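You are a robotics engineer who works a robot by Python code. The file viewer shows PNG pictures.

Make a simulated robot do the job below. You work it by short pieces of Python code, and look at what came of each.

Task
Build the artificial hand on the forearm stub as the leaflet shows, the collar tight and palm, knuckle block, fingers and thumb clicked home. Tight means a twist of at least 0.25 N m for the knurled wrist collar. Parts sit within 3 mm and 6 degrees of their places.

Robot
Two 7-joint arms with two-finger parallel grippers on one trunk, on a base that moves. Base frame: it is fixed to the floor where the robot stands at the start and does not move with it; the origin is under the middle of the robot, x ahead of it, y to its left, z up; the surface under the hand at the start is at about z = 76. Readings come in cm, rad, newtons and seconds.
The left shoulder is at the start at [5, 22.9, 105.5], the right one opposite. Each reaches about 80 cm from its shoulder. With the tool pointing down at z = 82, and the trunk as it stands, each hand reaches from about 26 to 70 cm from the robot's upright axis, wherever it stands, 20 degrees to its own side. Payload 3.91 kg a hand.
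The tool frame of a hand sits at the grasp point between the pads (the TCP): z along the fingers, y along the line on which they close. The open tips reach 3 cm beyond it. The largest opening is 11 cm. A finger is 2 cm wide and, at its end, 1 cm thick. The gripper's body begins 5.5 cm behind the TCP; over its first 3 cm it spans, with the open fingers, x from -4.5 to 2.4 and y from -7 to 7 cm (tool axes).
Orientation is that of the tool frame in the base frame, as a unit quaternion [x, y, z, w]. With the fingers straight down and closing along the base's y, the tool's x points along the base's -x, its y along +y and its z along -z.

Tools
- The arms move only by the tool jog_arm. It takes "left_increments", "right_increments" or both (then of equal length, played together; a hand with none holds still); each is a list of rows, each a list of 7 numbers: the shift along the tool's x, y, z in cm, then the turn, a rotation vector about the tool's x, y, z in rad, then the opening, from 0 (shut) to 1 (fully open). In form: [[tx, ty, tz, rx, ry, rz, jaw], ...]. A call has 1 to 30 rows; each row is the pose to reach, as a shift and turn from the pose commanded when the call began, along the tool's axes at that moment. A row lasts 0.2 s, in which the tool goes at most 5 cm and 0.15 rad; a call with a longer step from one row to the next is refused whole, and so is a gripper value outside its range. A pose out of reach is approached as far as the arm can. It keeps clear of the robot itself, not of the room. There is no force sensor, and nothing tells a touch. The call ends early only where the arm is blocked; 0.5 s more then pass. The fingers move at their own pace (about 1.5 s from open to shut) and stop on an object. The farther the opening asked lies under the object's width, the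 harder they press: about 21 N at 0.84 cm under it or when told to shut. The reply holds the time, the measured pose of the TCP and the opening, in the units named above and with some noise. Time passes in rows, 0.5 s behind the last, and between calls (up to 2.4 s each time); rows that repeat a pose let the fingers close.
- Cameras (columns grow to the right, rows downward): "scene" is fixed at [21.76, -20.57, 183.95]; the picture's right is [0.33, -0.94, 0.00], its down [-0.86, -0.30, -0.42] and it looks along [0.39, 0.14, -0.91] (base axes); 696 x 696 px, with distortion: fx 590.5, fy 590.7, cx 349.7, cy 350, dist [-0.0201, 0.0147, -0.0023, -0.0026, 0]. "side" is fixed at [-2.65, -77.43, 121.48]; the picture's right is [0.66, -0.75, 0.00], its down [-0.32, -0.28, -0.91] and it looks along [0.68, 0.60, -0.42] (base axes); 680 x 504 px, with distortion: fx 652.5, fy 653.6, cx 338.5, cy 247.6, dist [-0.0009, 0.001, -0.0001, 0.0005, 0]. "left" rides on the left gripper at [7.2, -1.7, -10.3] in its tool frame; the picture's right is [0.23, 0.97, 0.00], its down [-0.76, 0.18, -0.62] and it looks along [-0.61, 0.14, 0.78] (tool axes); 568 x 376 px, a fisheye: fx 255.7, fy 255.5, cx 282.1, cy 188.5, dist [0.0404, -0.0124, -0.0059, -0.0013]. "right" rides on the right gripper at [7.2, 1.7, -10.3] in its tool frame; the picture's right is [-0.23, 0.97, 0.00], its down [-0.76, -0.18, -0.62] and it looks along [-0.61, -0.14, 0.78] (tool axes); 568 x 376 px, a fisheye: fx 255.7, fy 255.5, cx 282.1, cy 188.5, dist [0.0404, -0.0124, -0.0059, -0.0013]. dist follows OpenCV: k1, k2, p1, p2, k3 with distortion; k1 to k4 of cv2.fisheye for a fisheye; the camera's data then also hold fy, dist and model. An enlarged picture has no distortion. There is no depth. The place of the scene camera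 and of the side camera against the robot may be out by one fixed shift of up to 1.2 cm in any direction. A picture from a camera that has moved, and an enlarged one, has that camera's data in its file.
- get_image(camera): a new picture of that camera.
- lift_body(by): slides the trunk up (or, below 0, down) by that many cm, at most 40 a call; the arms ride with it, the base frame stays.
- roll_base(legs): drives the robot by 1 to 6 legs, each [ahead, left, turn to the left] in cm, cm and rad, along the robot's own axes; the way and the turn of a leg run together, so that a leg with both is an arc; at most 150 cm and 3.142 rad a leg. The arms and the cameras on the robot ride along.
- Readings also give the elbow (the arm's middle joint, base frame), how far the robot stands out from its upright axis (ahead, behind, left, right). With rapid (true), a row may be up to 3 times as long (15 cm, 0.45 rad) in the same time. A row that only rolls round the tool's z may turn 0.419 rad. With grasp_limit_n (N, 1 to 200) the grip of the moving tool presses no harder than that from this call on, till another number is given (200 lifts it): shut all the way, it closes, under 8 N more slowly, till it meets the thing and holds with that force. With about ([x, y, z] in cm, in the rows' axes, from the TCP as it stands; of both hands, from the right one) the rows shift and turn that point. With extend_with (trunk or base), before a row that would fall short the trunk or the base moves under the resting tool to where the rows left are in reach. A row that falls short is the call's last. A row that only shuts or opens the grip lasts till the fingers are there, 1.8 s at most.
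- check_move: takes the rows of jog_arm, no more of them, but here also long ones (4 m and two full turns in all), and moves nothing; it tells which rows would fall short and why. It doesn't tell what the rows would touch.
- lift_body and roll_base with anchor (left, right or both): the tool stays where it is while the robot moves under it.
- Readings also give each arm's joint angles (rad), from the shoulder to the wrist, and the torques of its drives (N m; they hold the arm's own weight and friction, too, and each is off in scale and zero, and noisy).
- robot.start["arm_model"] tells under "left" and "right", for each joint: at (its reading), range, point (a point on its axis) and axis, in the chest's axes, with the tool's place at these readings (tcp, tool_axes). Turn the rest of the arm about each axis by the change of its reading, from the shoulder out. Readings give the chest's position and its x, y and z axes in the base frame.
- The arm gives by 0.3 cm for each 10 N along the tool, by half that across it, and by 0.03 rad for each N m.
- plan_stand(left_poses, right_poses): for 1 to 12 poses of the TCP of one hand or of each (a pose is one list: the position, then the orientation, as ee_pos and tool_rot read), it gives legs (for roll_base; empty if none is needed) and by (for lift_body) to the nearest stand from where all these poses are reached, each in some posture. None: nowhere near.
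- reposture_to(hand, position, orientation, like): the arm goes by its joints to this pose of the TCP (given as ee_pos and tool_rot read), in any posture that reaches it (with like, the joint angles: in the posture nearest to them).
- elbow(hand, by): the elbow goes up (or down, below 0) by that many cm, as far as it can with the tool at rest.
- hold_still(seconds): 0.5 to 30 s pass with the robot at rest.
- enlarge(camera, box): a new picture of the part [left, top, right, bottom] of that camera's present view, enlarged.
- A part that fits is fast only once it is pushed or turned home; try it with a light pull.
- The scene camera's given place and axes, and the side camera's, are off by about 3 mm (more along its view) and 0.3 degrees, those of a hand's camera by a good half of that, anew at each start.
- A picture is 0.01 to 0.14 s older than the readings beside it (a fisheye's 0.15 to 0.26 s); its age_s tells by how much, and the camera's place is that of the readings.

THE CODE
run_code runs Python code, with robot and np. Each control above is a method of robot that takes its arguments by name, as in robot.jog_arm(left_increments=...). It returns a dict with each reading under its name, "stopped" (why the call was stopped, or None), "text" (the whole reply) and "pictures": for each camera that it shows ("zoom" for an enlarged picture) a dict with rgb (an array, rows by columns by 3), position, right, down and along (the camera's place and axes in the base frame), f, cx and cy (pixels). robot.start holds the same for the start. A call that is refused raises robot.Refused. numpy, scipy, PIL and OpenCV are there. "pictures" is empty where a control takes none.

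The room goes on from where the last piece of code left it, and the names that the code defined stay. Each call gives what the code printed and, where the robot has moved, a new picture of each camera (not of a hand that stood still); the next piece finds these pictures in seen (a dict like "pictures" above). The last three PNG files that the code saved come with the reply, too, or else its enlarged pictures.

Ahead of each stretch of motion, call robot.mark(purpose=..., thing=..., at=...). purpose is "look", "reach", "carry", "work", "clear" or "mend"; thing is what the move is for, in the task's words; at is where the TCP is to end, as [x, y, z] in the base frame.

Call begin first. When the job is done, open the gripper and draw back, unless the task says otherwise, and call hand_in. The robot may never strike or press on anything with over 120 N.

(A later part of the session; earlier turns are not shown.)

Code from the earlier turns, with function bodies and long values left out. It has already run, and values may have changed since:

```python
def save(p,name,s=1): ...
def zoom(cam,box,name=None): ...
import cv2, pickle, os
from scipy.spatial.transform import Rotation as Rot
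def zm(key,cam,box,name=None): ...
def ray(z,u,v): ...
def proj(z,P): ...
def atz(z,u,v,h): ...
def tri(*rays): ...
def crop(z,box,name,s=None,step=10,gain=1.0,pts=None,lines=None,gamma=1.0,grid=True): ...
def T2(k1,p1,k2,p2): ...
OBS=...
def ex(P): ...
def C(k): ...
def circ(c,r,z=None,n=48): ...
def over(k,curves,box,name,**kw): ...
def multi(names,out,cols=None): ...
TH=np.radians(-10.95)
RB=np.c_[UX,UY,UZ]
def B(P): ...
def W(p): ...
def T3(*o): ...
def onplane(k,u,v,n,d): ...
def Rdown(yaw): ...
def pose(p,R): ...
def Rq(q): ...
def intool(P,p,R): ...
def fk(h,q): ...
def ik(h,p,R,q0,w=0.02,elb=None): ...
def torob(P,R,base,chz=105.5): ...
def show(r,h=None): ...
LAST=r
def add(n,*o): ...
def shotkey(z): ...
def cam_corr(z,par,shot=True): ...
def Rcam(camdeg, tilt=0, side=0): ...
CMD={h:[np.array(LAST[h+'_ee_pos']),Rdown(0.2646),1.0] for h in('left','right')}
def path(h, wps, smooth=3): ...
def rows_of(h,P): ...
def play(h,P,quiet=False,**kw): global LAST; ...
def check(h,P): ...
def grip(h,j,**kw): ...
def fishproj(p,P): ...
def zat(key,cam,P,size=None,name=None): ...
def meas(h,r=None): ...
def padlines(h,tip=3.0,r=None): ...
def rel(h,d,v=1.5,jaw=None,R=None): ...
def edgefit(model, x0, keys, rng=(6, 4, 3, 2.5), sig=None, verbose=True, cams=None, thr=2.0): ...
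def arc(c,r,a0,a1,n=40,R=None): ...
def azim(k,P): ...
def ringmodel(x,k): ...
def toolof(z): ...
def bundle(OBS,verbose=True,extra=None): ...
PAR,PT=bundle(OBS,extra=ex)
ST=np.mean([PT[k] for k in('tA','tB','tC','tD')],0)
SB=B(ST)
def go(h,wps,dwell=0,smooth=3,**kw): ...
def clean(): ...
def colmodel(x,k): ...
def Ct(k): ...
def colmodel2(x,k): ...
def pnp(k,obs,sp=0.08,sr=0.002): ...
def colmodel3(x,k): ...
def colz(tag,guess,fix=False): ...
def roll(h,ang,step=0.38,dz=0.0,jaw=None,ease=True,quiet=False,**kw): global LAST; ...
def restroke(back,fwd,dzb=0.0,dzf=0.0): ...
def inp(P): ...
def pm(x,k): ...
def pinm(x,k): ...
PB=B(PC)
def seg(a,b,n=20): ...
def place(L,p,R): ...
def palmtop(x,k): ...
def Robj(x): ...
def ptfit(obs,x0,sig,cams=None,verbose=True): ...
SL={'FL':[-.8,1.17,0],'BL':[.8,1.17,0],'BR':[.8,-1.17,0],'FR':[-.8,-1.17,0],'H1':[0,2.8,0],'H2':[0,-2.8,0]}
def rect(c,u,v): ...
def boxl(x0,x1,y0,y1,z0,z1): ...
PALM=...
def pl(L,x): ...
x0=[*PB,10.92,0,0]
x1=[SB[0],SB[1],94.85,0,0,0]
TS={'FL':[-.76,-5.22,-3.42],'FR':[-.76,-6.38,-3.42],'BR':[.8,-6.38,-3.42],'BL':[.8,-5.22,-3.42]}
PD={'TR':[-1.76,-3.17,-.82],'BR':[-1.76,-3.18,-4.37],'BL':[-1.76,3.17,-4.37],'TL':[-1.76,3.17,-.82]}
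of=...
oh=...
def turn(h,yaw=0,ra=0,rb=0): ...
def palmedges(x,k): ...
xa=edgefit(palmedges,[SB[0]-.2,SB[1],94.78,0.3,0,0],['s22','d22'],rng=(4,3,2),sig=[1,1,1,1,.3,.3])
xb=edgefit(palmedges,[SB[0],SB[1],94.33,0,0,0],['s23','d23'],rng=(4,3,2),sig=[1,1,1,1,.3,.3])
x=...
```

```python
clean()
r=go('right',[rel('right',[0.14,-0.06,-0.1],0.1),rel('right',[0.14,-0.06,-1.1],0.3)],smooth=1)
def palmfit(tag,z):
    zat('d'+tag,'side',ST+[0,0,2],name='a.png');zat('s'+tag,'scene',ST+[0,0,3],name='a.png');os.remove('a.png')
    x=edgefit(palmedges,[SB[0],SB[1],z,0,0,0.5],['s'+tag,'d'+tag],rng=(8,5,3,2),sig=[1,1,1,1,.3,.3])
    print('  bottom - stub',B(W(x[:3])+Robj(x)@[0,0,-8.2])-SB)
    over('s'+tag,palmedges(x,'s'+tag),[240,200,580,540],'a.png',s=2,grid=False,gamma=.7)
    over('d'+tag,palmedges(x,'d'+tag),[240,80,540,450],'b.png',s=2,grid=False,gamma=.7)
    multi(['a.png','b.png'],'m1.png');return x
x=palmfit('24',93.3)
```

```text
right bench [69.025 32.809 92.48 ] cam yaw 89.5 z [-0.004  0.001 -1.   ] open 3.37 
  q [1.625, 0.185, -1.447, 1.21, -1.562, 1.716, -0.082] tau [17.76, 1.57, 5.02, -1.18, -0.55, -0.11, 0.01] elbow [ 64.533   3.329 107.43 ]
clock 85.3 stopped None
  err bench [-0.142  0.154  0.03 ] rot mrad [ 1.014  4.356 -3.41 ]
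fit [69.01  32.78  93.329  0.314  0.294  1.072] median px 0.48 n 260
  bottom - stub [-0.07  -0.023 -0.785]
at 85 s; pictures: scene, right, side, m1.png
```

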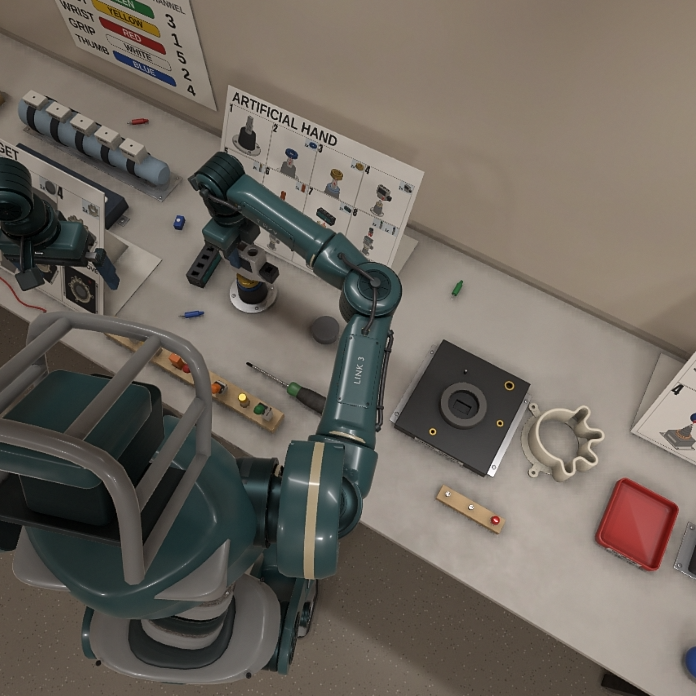

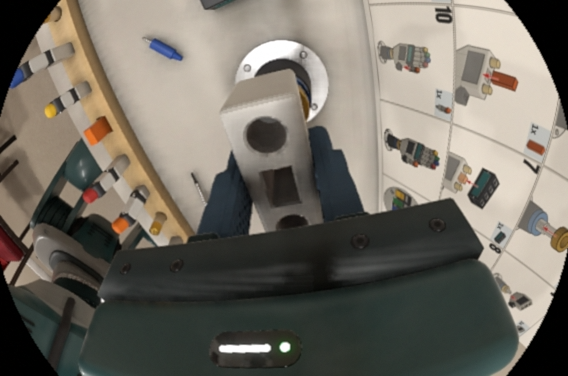

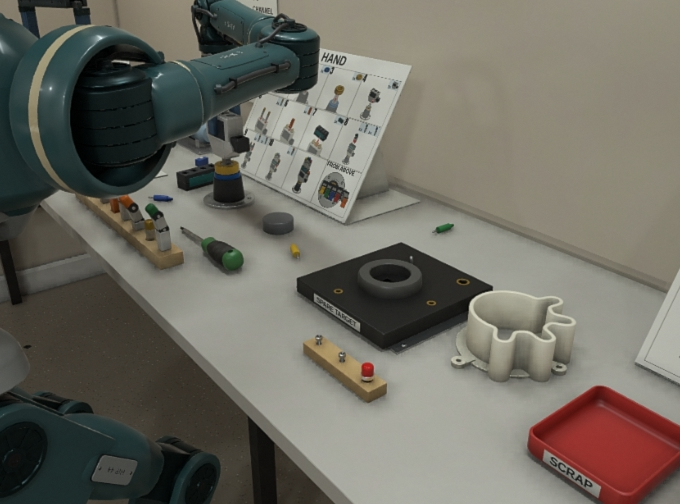

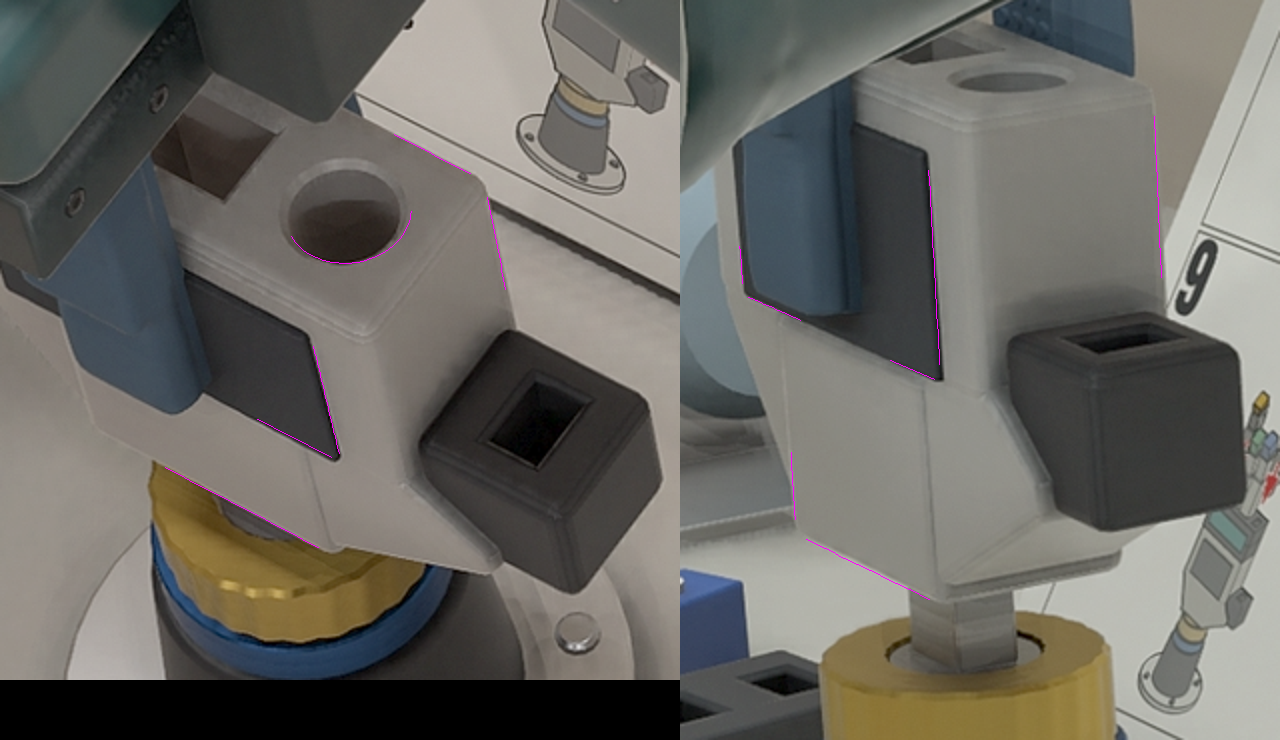

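```python
clean()
def wrench(h,tau0,r=None,at=0.0):
    # contact force on the tool (bench axes) from torque change; point 'at' cm along the tool
    r=r or LAST;q=r[h+'_joint angles'];p,R,pts,axs=fk(h,q);Rc=np.array(r['chest axes']).T
    c=p+R[:,2]*at;J=np.cross(axs,c-pts)/100
    w=1/np.array([.35,.9,.25,.4,.06,.06,1e3])
    F=np.linalg.lstsq(J*w[:,None],-(np.array(r[h+'_joint torques'])-np.array(tau0))*w,rcond=None)[0]
    return B(Rc@F)
TAU0=[17.3,0.6,5.45,-0.6,0.04,0.06,0]
print('F',wrench('right',TAU0,at=6.5))
robot.mark(purpose='work',thing='palm',at=[float(ST[0]),float(ST[1]),90.9])
r=go('right',[rel('right',[-0.07,-0.02,-0.4],0.3),rel('right',[-0.09,-0.03,-1.95],0.3)],smooth=1)
print('F',wrench('right',TAU0,at=6.5))
x=palmfit('25',91.9)
```

```text
F [-2.418 -0.434  0.489]
right bench [68.915 32.849 91.21 ] cam yaw 89.67 z [-0.002  0.001 -1.   ] open 3.37 
  q [1.602, 0.192, -1.461, 1.225, -1.58, 1.691, -0.073] tau [11.52, 1.88, 2.52, -0.63, -0.3, 0.1, -0.06] elbow [ 64.719   3.365 106.47 ]
clock 86.9 stopped None
  err bench [-0.161  0.224  0.71 ] rot mrad [ 1.277  1.54  -0.595]
F [-1.227  0.216 11.274]
fit [68.944 32.751 91.859  0.376  0.403  0.757] median px 0.46 n 254
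  bottom - stub [-0.091 -0.036 -2.256]
at 87 s; pictures: scene, right, side, m1.png
```

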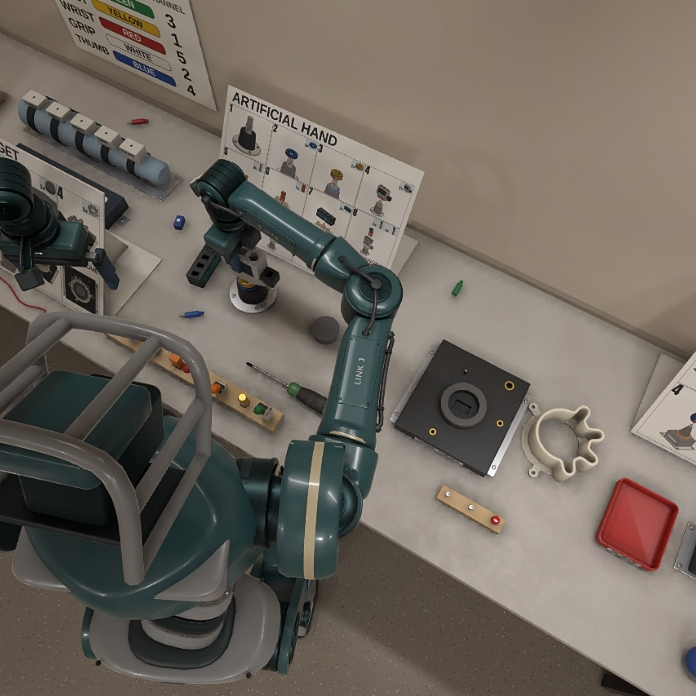

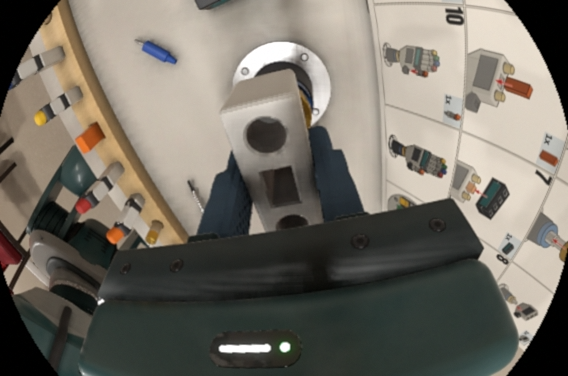

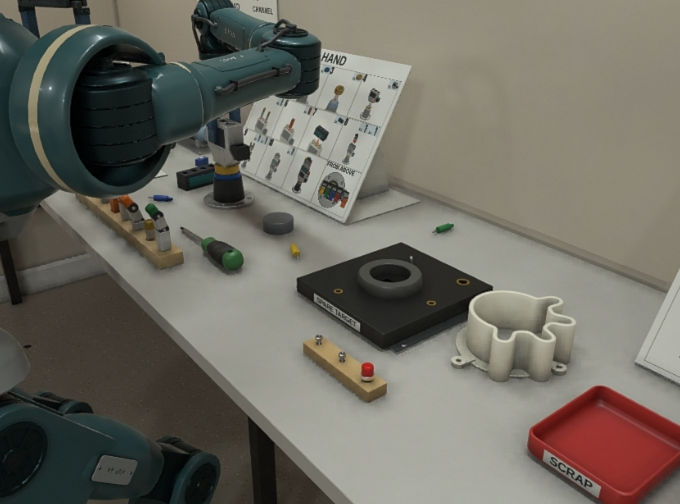

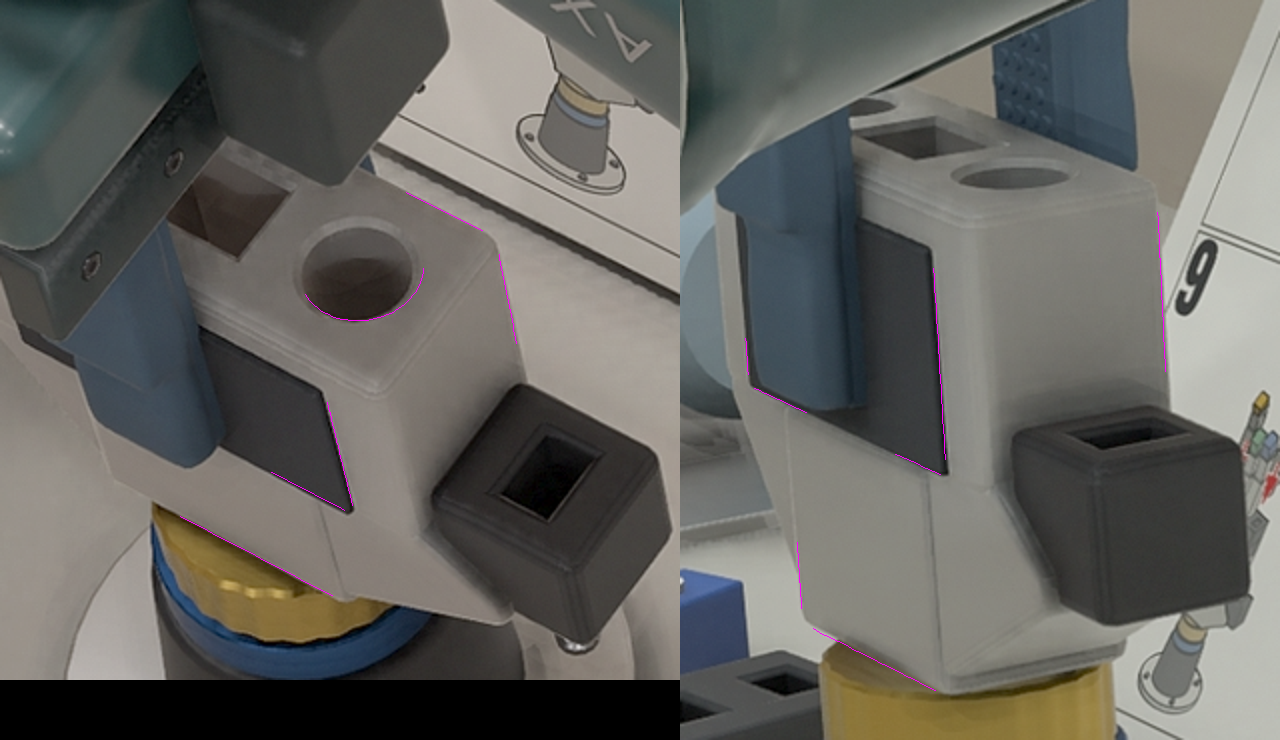

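```python
clean()
r=go('right',[rel('right',[0,0,-0.7],0.25)],smooth=1)
print('F',wrench('right',TAU0,at=6.5))
x=palmfit('26',91.8)
```

```text
right bench [68.905 32.847 91.2  ] cam yaw 89.5 z [ 0.001  0.002 -1.   ] open 3.41 
  q [1.6, 0.194, -1.461, 1.227, -1.581, 1.686, -0.073] tau [5.28, 0.92, -0.51, -0.48, -0.23, -0.15, -0.03] elbow [ 64.635   3.114 106.58 ]
clock 87.8 stopped None
  err bench [-0.171  0.222  1.4  ] rot mrad [ 1.54  -1.277 -3.41 ]
F [-0.966 -0.941 23.569]
fit [68.944 32.753 91.859  0.364  0.39   0.768] median px 0.46 n 253
  bottom - stub [-0.092 -0.036 -2.256]
at 88 s; pictures: scene, side, m1.png
```

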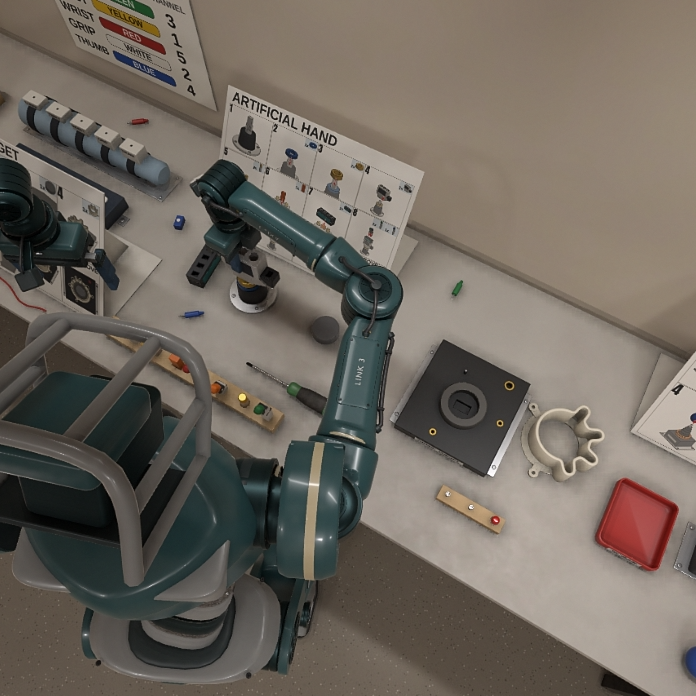

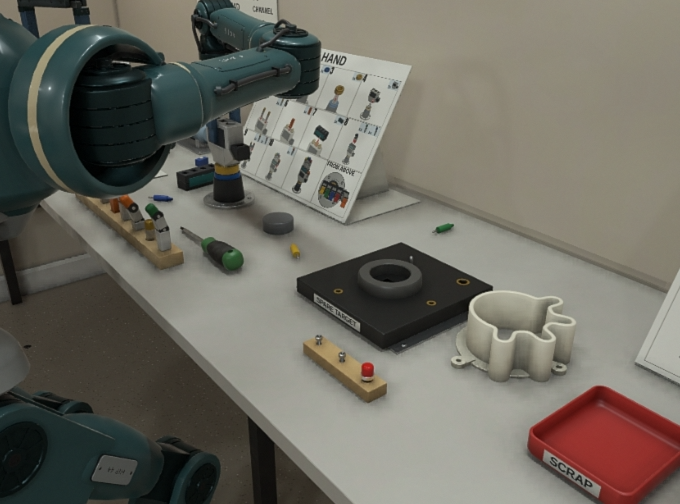

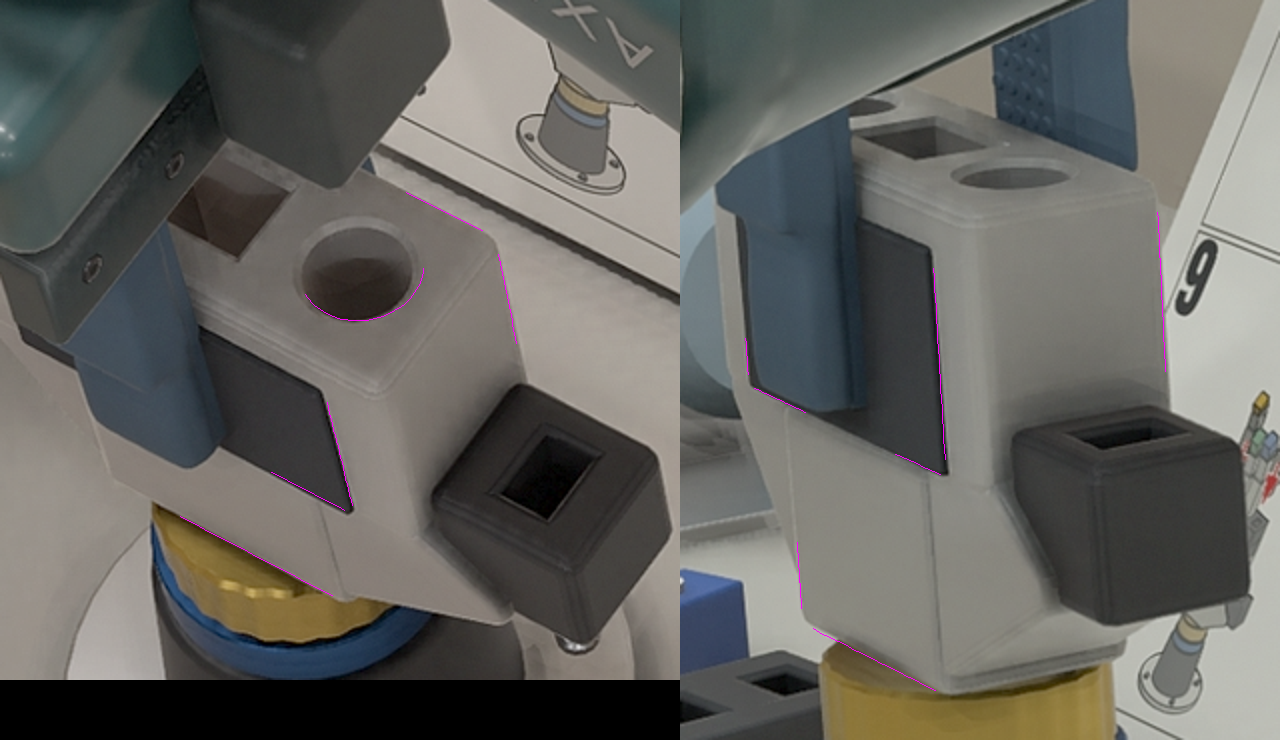

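```python
clean()
r=go('right',[rel('right',[0,0,1.72],0.5)],smooth=1)
print('F',wrench('right',TAU0,at=6.5))
x=palmfit('27',91.86)
```

```text
right bench [68.915 32.849 91.2  ] cam yaw 89.5 z [-0.     0.003 -1.   ] open 3.37 
  q [1.604, 0.195, -1.461, 1.234, -1.58, 1.688, -0.07] tau [23.19, 2.7, 7.56, -1.45, -0.55, 0.28, 0.01] elbow [ 64.635   3.114 106.58 ]
clock 88.8 stopped None
  err bench [-0.161  0.224 -0.32 ] rot mrad [ 2.817  0.263 -3.41 ]
F [ -2.368   1.156 -10.31 ]
fit [68.951 32.763 91.858  0.395  0.345  0.805] median px 0.45 n 254
  bottom - stub [-0.091 -0.032 -2.257]
at 89 s; pictures: scene, side, m1.png
```

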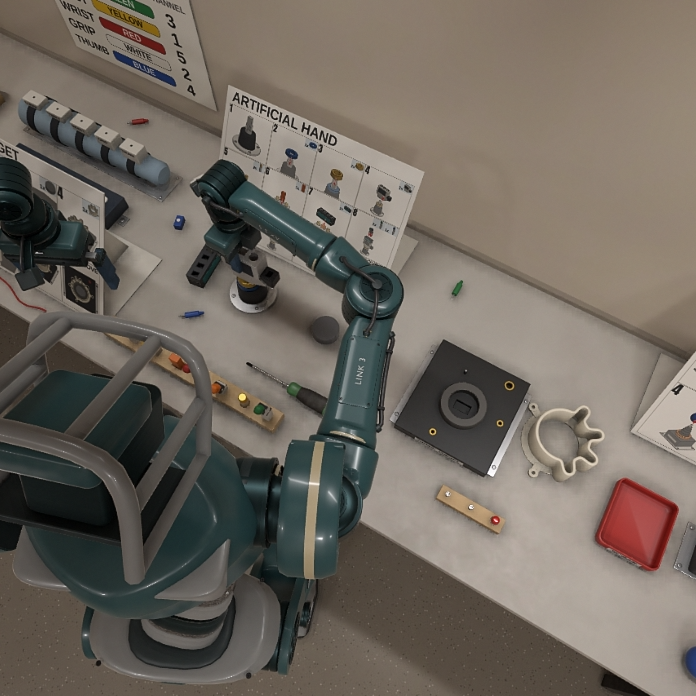

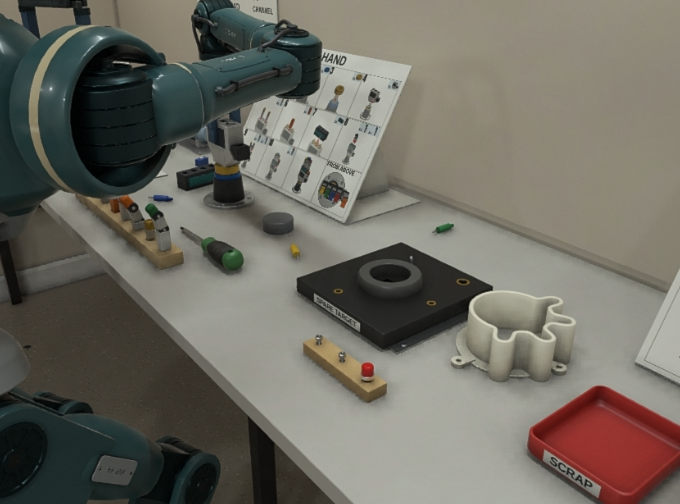

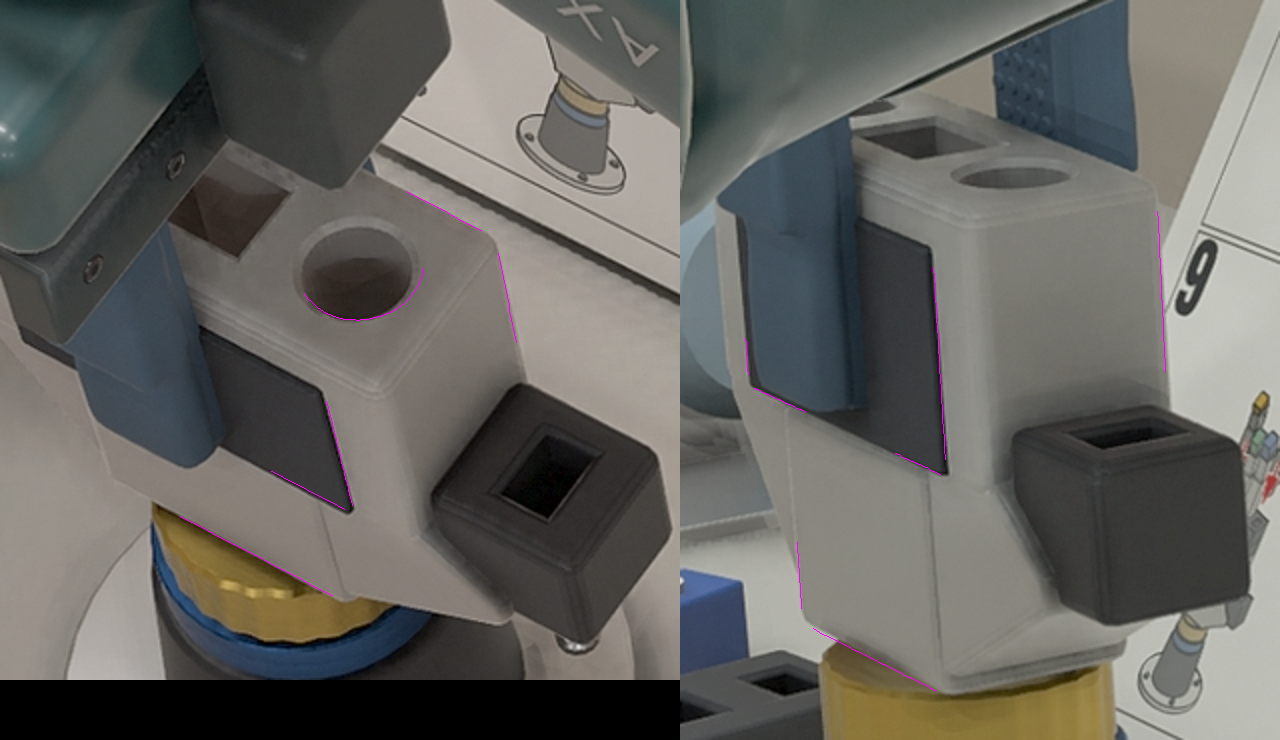

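```python
clean()
robot.mark(purpose='clear',thing='palm',at=[float(v) for v in W([70,-17.5,88])])
CMD['right'][0]=CMD['right'][0]
r=play('right',[(CMD['right'][0]+[0,0,-0.3],CMD['right'][1],0.0),(CMD['right'][0]+[0,0,-0.3],CMD['right'][1],0.5),(CMD['right'][0]+[0,0,-0.3],CMD['right'][1],0.5),(CMD['right'][0]+[0,0,-0.3],CMD['right'][1],0.5)]
       +(lambda: None)().__class__.__name__*0*[] if False else
       [(CMD['right'][0]+[0,0,-0.3],CMD['right'][1],j) for j in(0.0,0.5,0.5,0.5)],quiet=True)
print(r['right_opening'])
P=path('right',[rel('right',[0,0,7.2],2.5),(W([69,15,98]),None,None,4.5),(W([70,-17.5,88]),Rcam(85),None,4.5)])
r=play('right',P)
before=LAST
ch=np.array(r['chest position']);ax=np.array(r['chest axes']);hd=np.arctan2(ax[0,1],ax[0,0]);print(B(ch),np.degrees(hd-TH))
th=TH-hd;D=(ax@(W([13.5,8,0])-ch))[:2]
V=np.array([[np.sin(th),-(1-np.cos(th))],[1-np.cos(th),np.sin(th)]])/th
leg=np.linalg.solve(V,D);print(D,leg,th)
robot.mark(purpose='reach',thing='pin',at=[float(v) for v in W([47.35,19.8,82.7])])
r=robot.roll_base(legs=[[float(leg[0]),float(leg[1]),float(th)]]);LAST=r
show(r);print(B(r['chest position']),r['chest axes'])
```

```text
5.51
right bench [ 69.802 -17.591  88.09 ] cam yaw 85.42 z [ 0.001  0.007 -1.   ] open 5.51 
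  q [1.466, 1.742, -1.421, 2.004, -1.531, 1.6, -0.77] tau [4.25, 1.27, 5.48, -0.81, 0.02, 0.16, 0.01] elbow [ 45.745 -35.966 105.95 ]
clock 93.7 stopped None
  err bench [-0.198 -0.091  0.09 ] rot mrad [ 7.136 -1.046  7.388]
[ 20.744  11.602 105.43 ] 26.127226843622957
[-8.09  -0.044] [-7.939 -1.887] -0.4560061328366662
left bench [ 50.302  27.292 106.87 ] cam yaw 179.93 z [-0.     0.002 -1.   ] open 10.97 
  q [1.953, 0.834, -1.337, 1.927, 2.019, -1.946, 1.211] tau [10.75, -0.4, 7.31, -2.77, 0.12, 0.05, -0.03] elbow [ 38.808  52.426 114.03 ]
right bench [ 44.804 -39.896  88.08 ] cam yaw 58.6 z [ 0.001  0.003 -1.   ] open 5.51 
  q [1.464, 1.74, -1.421, 2.004, -1.534, 1.602, -0.759] tau [4.29, 1.11, 5.47, -1.14, 0.01, 0.16, 0.0] elbow [ 15.045 -45.857 106.15 ]
clock 95.5 stopped None
[ 13.331   7.957 105.41 ] [[0.9816, -0.1911, -0.0003], [0.1911, 0.9816, -0.0001], [0.0003, 0.0, 1.0]]
at 96 s; pictures: scene, right, left, side
```

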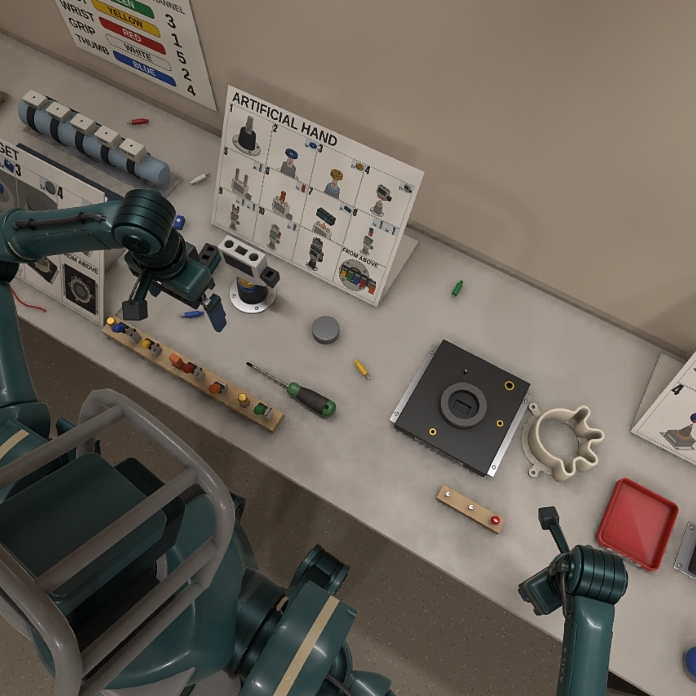

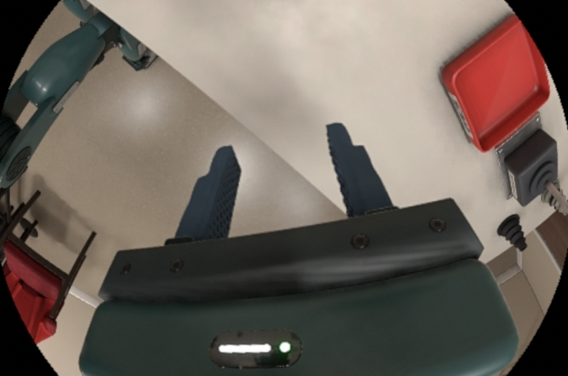

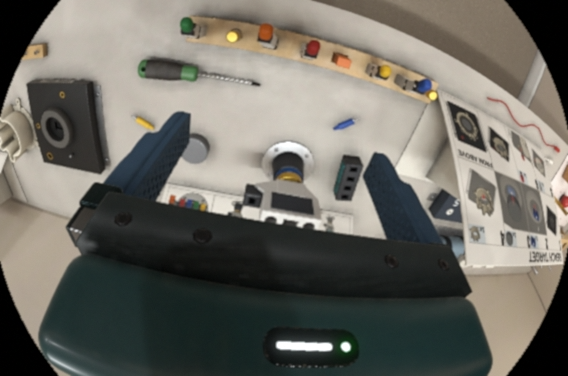

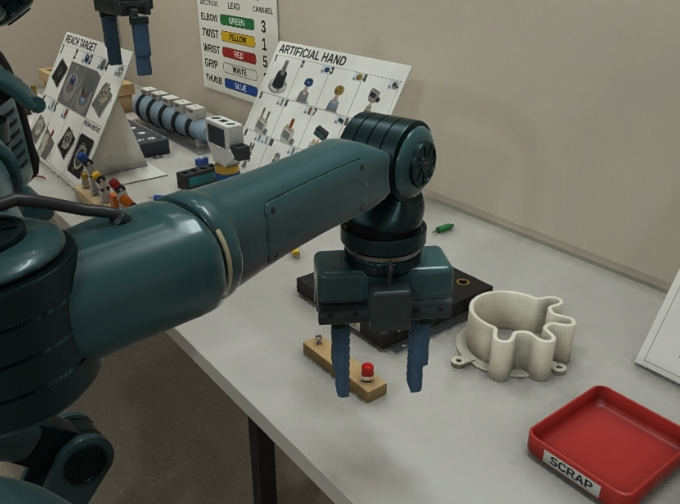

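```python
clean()
PTOP=W([SB[0],SB[1],91.85])
zat('s30','scene',PTOP,name='a.png');zat('d30','side',PTOP,name='a.png');zat('l30','left',PTOP-[0,0,4],110,name='l30.png');os.remove('a.png')
x1=[SB[0],SB[1],91.85,0,0,0]
c=proj(C('s30'),PTOP).astype(int);over('s30',pl(PALM,x1),[c[0]-140,c[1]-100,c[0]+210,c[1]+230],'m1.png',s=3,step=20,gamma=.8)
c=proj(C('d30'),PTOP).astype(int);over('d30',pl(PALM,x1),[c[0]-130,c[1]-50,c[0]+180,c[1]+250],'m2.png',s=3,step=20,gamma=.8)
```

```text
at 96 s; pictures: l30.png, m1.png, m2.png
```

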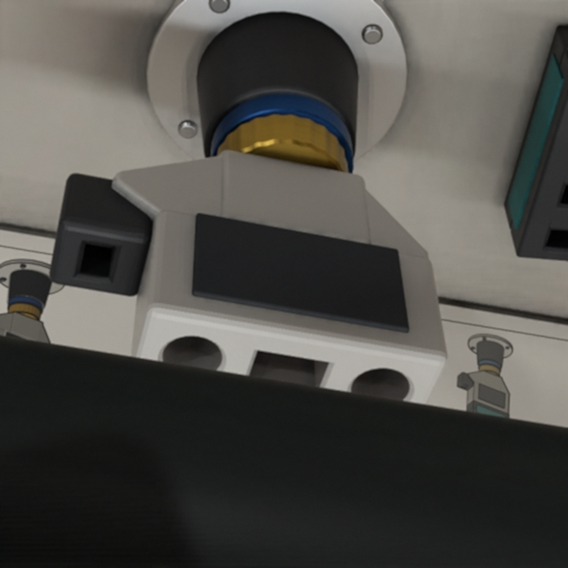

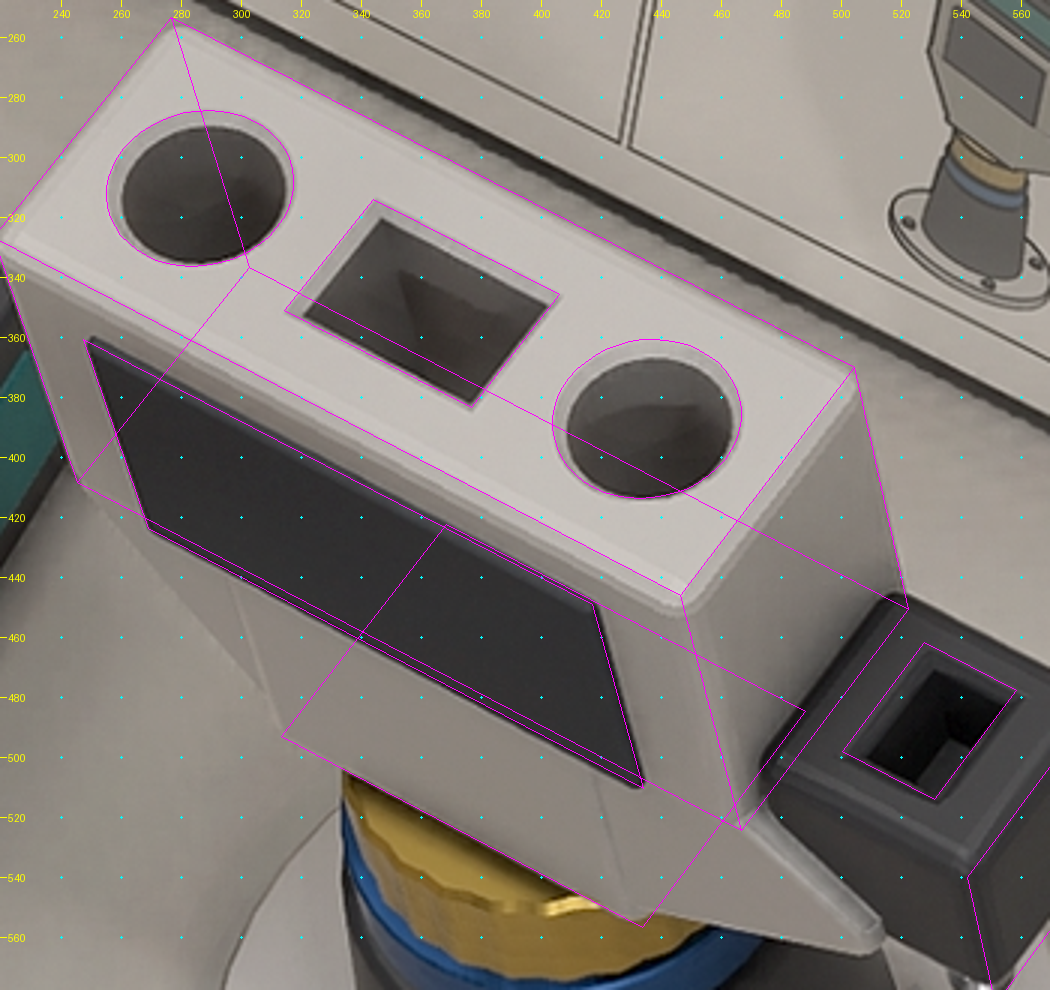

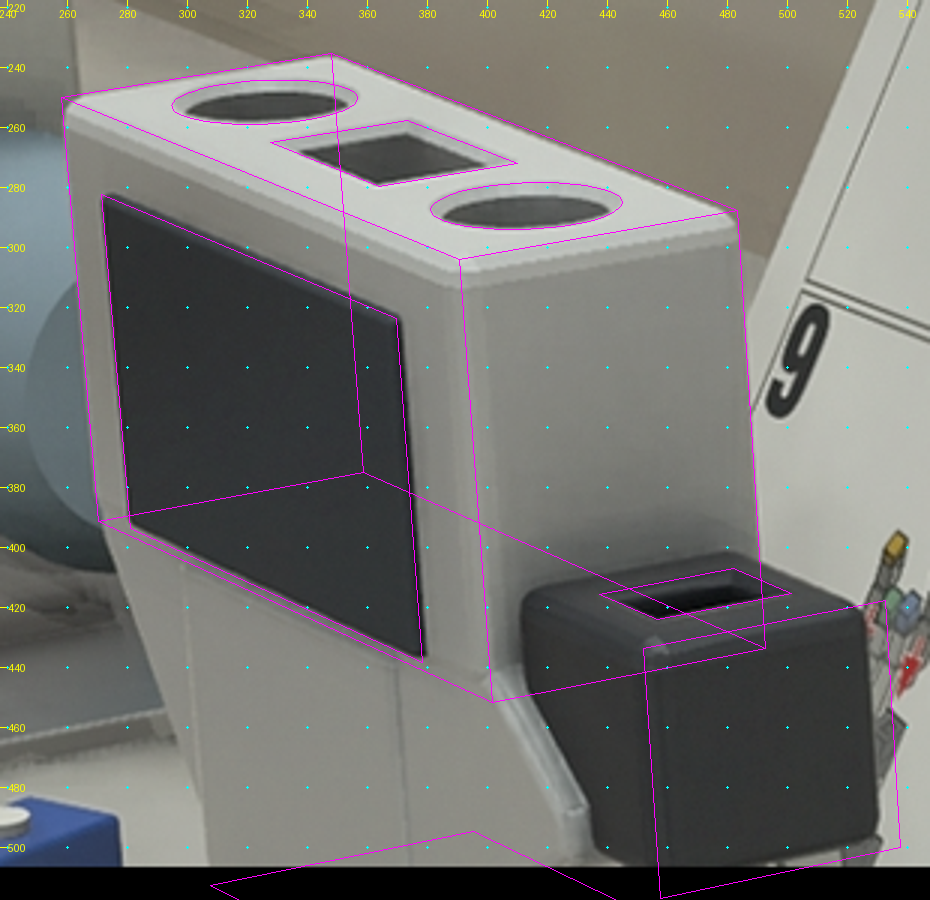

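```python
clean()
zm('l30a','left',[175,0,280,70]);zm('l30b','left',[275,15,370,95]);zm('l30c','left',[360,45,450,115])
```

```text
at 96 s; pictures: l30a.png, l30b.png, l30c.png
```

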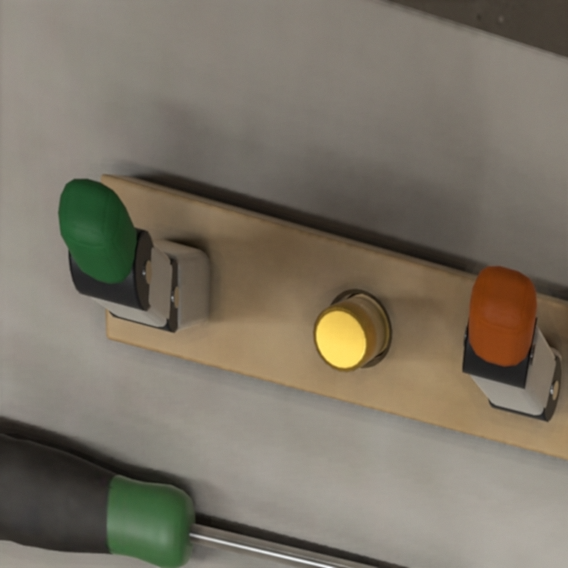

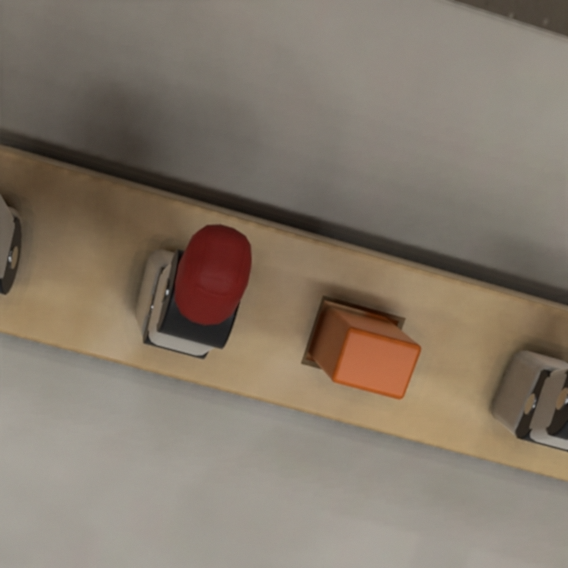

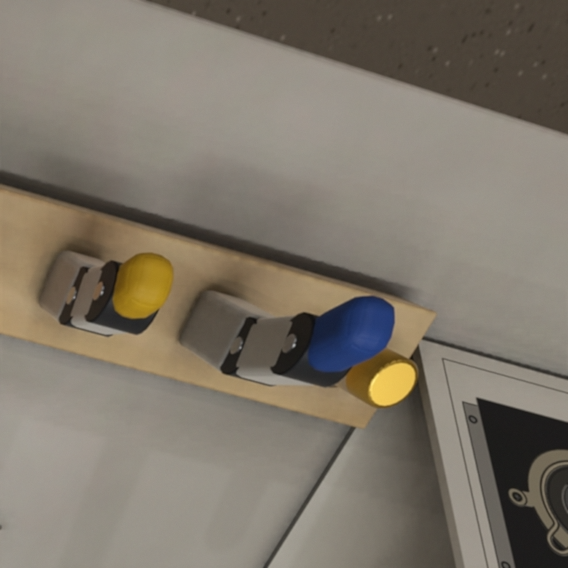

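```python
clean()
xp=[85.007,-29.424,83.876,10.678,0,0];p_=W(xp[:3]);R_=Robj(xp)
for n,(u,v),y in(('hole',(263,170),2.8-0.85),('slot',(295,283),-1.05)):
    print(n,(onplane('r20',u,v,R_[:,1],p_@R_[:,1]+y)-p_)@R_)
add('pin2',('l30a',340.5,338.5));add('pin1',('l30c',392,382.5));add('fs1',('l30',372.5,34.5));add('fs2',('l30',220.5,5.5));add('fs3',('l30',186.5,129.5))
add('kyFR',('l30b',351,329),('s_r1',506,399));add('kyFL',('l30b',420.5,346),('s_r1',459.5,371),('l_r2',222,243))
add('kyBL',('l30b',402.5,398.5),('s_r1',482,341),('l_r2',204,274.5));add('kyBR',('l30b',333.5,381),('s_r1',528,368),('l_r2',146,253))
OBS['pin1']=[o for o in OBS['pin1'] if o[0]!='d_r1']
# drop the shot taken while the arm was still settling
for n in OBS: OBS[n]=[o for o in OBS[n] if not o[0].startswith('r4')]
PAR_old,PT_old,SB_old=PAR,dict(PT),SB.copy()
PAR,PT=bundle(OBS,extra=ex)
ST=np.mean([PT[k] for k in('tA','tB','tC','tD')],0);SB=B(ST);print('stub',SB,SB_old)
PT['fs4']=PT['fs1']+PT['fs3']-PT['fs2']
zm('s_leaf','scene',[222,158,302,238],'m1.png')
```

```text
hole [-0.154  1.95  -3.215]
slot [-0.059 -1.05  -3.3  ]
{'scene': (array([-0.004, -0.058, -0.111]), array([-0.003,  0.003, -0.005])), 'side': (array([-0.05 ,  0.033,  0.052]), array([ 0.001, -0.003, -0.001])), 'left': (array([-0.051,  0.022,  0.089]), array([ 0.   , -0.001, -0.   ])), 'right': (array([ 0.039, -0.184, -0.044]), array([-0.001, -0.   ,  0.001])), 'shift': array([-0.011,  0.399,  0.434]), 'pad': array([-0.003,  0.014, -0.009])}
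[[0.4, -0.3], [-0.3, 1.2], [-0.2, -0.7], [0.3, 1.5], [0.5, -1.3], [-2.7, -0.6], [1.2, 1.2], [0.1, -3.6], [-0.2, 0.1], [-0.2, 0.1], [-1.5, 0.9]]
left [ 29.56  17.67 117.26] [0.069 0.007 0.038] [-0.055 -1.051  0.407]
left [ 46.6   32.28 117.34] [-0.062  0.013 -0.017] [0.195 0.832 0.224]
left [ 47.18  16.96 117.37] [-0.044  0.004 -0.022] [ 0.091  0.507 -0.857]
right [ 32.3  -11.54 123.32] [-0.008  0.012 -0.004] [ 0.772  0.398 -0.045]
right [ 56.63   4.83 123.32] [ 0.049 -0.042  0.004] [-0.686 -1.211 -0.268]
tA [69.452 33.581 85.921] []
tB [69.458 32.028 85.921] []
tC [68.418 32.02  85.92 ] []
tD [68.413 33.572 85.916] []
fs1 [66.004 35.66  76.762] []
fs2 [66.025 29.897 76.759] []
fs3 [71.796 29.84  76.762] []
k1 [65.272 44.271 79.325] []
k2 [67.464 44.531 79.33 ] []
k3 [69.638 44.798 79.331] []
k4 [71.794 45.061 79.328] []
pin2 [47.373 19.765 81.406] [('s_r2', [-1.7, 0.4]), ('d_r2', [2.3, 0.1])]
pin1 [47.417 50.951 81.408] []
sdtip [54.76  24.773 76.539] []
plugb [59.659 38.695 76.61 ] [('d_r1', [-2.2, 0.2])]
plugt [56.302 42.623 76.586] []
g1 [ 60.25  -13.65   78.599] []
g2 [ 68.054 -23.821  78.606] []
g3 [ 75.892 -22.247  78.599] []
gp [ 73.91  -13.667  79.847] []
col [ 54.238 -41.528  77.615] []
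sc1 [ 51.399 -21.229  78.638] []
sc2 [ 51.39  -25.837  78.647] []
ph1 [ 84.392 -26.771  84.176] []
ph2 [ 85.457 -32.264  84.18 ] []
ring [ 91.132 -15.261  76.966] []
kyFR [46.823 34.485 81.217] []
kyFL [46.793 36.326 81.27 ] []
kyBL [48.014 36.35  81.292] []
kyBR [48.014 34.448 81.329] [('s_r1', [1.5, 0.0])]
stub [68.935 32.8   85.919] [68.926 32.845 85.916]
at 96 s; pictures: m1.png
```

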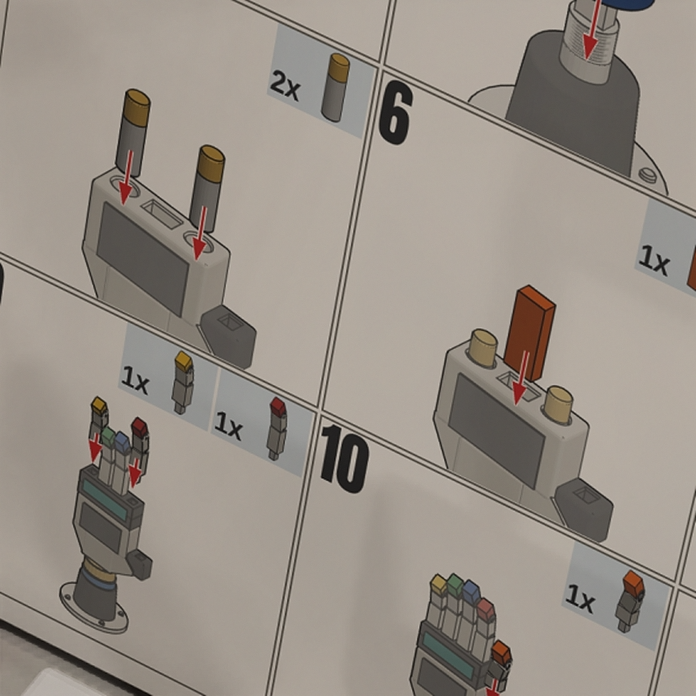

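```python
clean()
ax=np.array(LAST['chest axes']);hd=np.arctan2(ax[0,1],ax[0,0]);ch=np.array(LAST['chest position'])
pf=ch+Rot.from_euler('z',hd).as_matrix()@fk('left',LAST['left_joint angles'])[0]
CMD['left']=[(np.array(LAST['left_ee_pos'])+pf)/2,Rdown(hd),1.0];print(B(CMD['left'][0]),B(pf))
CMD['right']=[np.array(LAST['right_ee_pos']),Rq(LAST['right_tool_rot']),0.5]
p2=B(PT['pin2'])
robot.mark(purpose='reach',thing='first pin',at=[float(v) for v in W([p2[0],p2[1],82.9])])
P=path('left',[(W([p2[0],p2[1]+0.3,91]),Rcam(92),0.34,3.5,0.14),(W([p2[0],p2[1],87]),Rcam(90),0.32,2.0),(W([p2[0],p2[1],82.9]),Rcam(90),0.3,1.5)])
check('left',P)
r=play('left',P+[P[-1]])
zat('l31','left',PT['pin2'],130,'l31.png');zat('s31','scene',PT['pin2'],name='s31.png')
```

```text
[ 50.281  27.289 106.9  ] [ 50.261  27.287 106.929]
18 every row is in reach
left bench [47.368 19.818 82.86 ] cam yaw 90.08 z [-0.002  0.004 -1.   ] open 3.34 
  q [1.489, 0.71, -1.614, 2.197, 1.464, -1.531, -0.077] tau [11.66, 0.09, 7.74, 0.81, 0.06, -0.05, 0.03] elbow [ 43.091  49.293 103.5  ]
clock 99.9 stopped None
  err bench [-0.005  0.053 -0.04 ] rot mrad [4.088 1.812 1.344]
at 100 s; pictures: scene, left, side, l31.png, s31.png
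```

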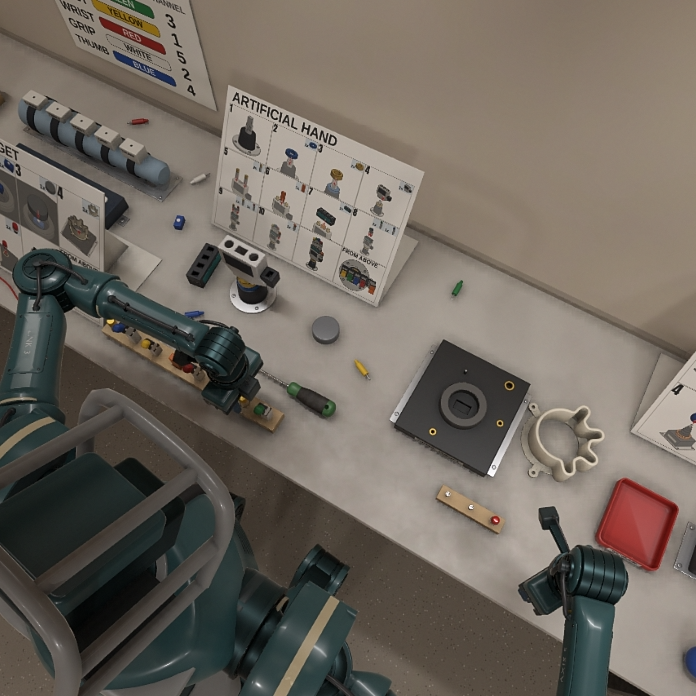

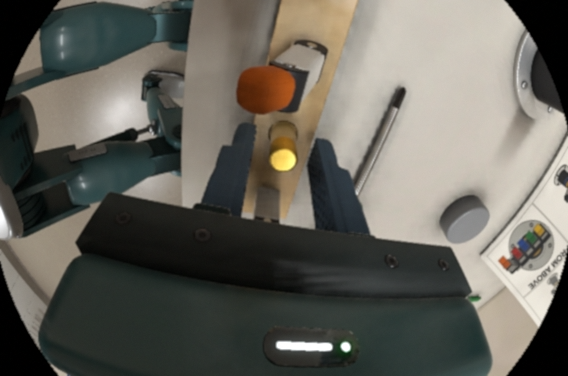

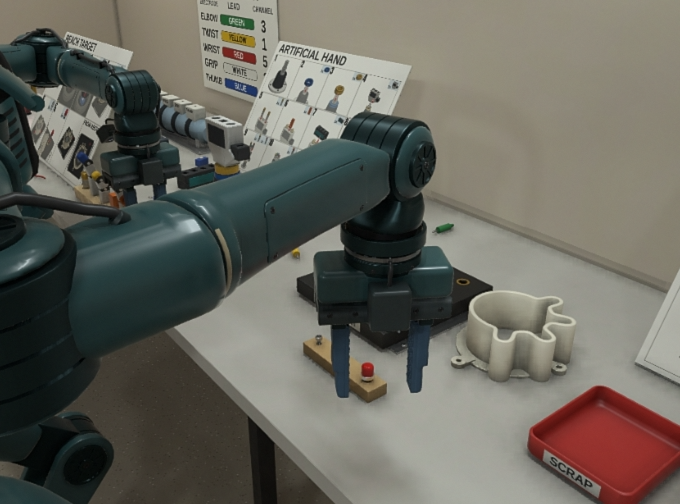

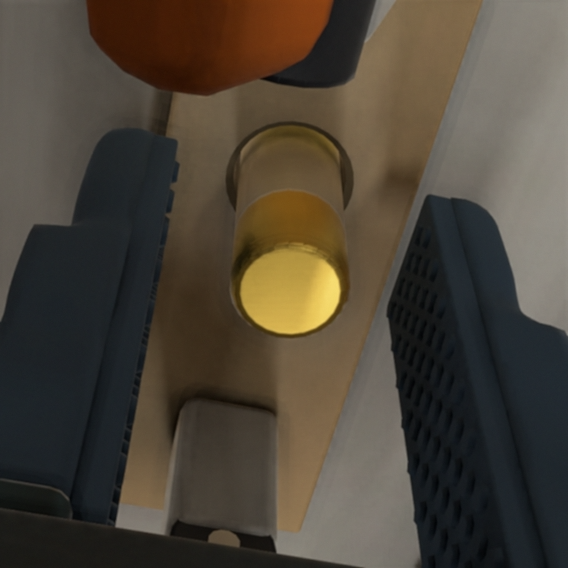

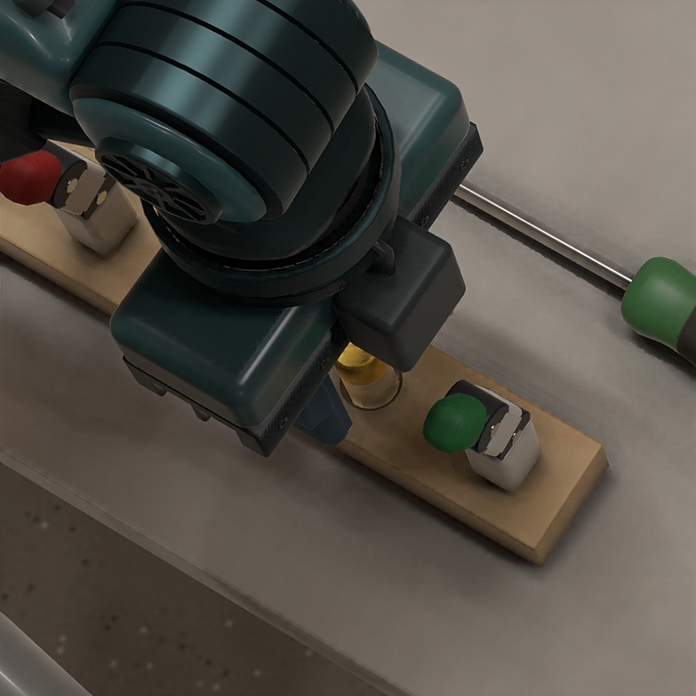

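```python
clean()
print('pin top in tool',atz(Ct('l31'),290,290,1.47))
zm('l31t','left',[225,25,345,130],'l31t.png')
r=grip('left',0.0)
H1=SB*[1,1,0]+[0,2.8,91.85];H2=SB*[1,1,0]+[0,-2.8,91.85]
robot.mark(purpose='carry',thing='first pin',at=[float(v) for v in W(H1+[0,0,3.3])])
P=path('left',[rel('left',[0,0,3],1.2),rel('left',[0.5,0.3,10],3),(W([60,30,100.5]),None,None,4),(W(H1+[-1,-0.5,9]),None,None,3.5),(W(H1+[0,0,7.1]),None,None,1.3)])
check('left',P)
r=play('left',P+[P[-1]]*2)
zat('l32','left',W(H1+[0,0,2]),150,'l32.png');zat('s32','scene',W(H1),name='s32.png');zat('d32','side',W(H1+[0,0,1]),name='d32.png')
```

```text
pin top in tool [-0.054  0.027  1.47 ]
left bench [47.36  19.807 82.87 ] cam yaw 90.08 z [-0.002  0.004 -1.   ] open 1.52 
  q [1.489, 0.71, -1.614, 2.199, 1.464, -1.532, -0.077] tau [11.64, 0.53, 7.72, 0.81, 0.06, 0.03, 0.0] elbow [ 43.091  49.293 103.5  ]
clock 100.7 stopped None
  err bench [-0.013  0.042 -0.03 ] rot mrad [4.088 1.812 1.344]
16 every row is in reach
left bench [69.04  35.572 98.89 ] cam yaw 90.08 z [-0.002  0.004 -1.   ] open 1.52 
  q [1.78, 0.684, -1.511, 1.208, 1.655, -1.81, -1.03] tau [16.66, 0.0, 8.31, -0.23, 0.06, -0.07, 0.06] elbow [ 43.163  48.92  110.7  ]
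clock 104.5 stopped None
  err bench [ 0.105 -0.028 -0.06 ] rot mrad [4.088 1.812 1.344]
at 105 s; pictures: scene, left, side, l32.png, s32.png, d32.png
```

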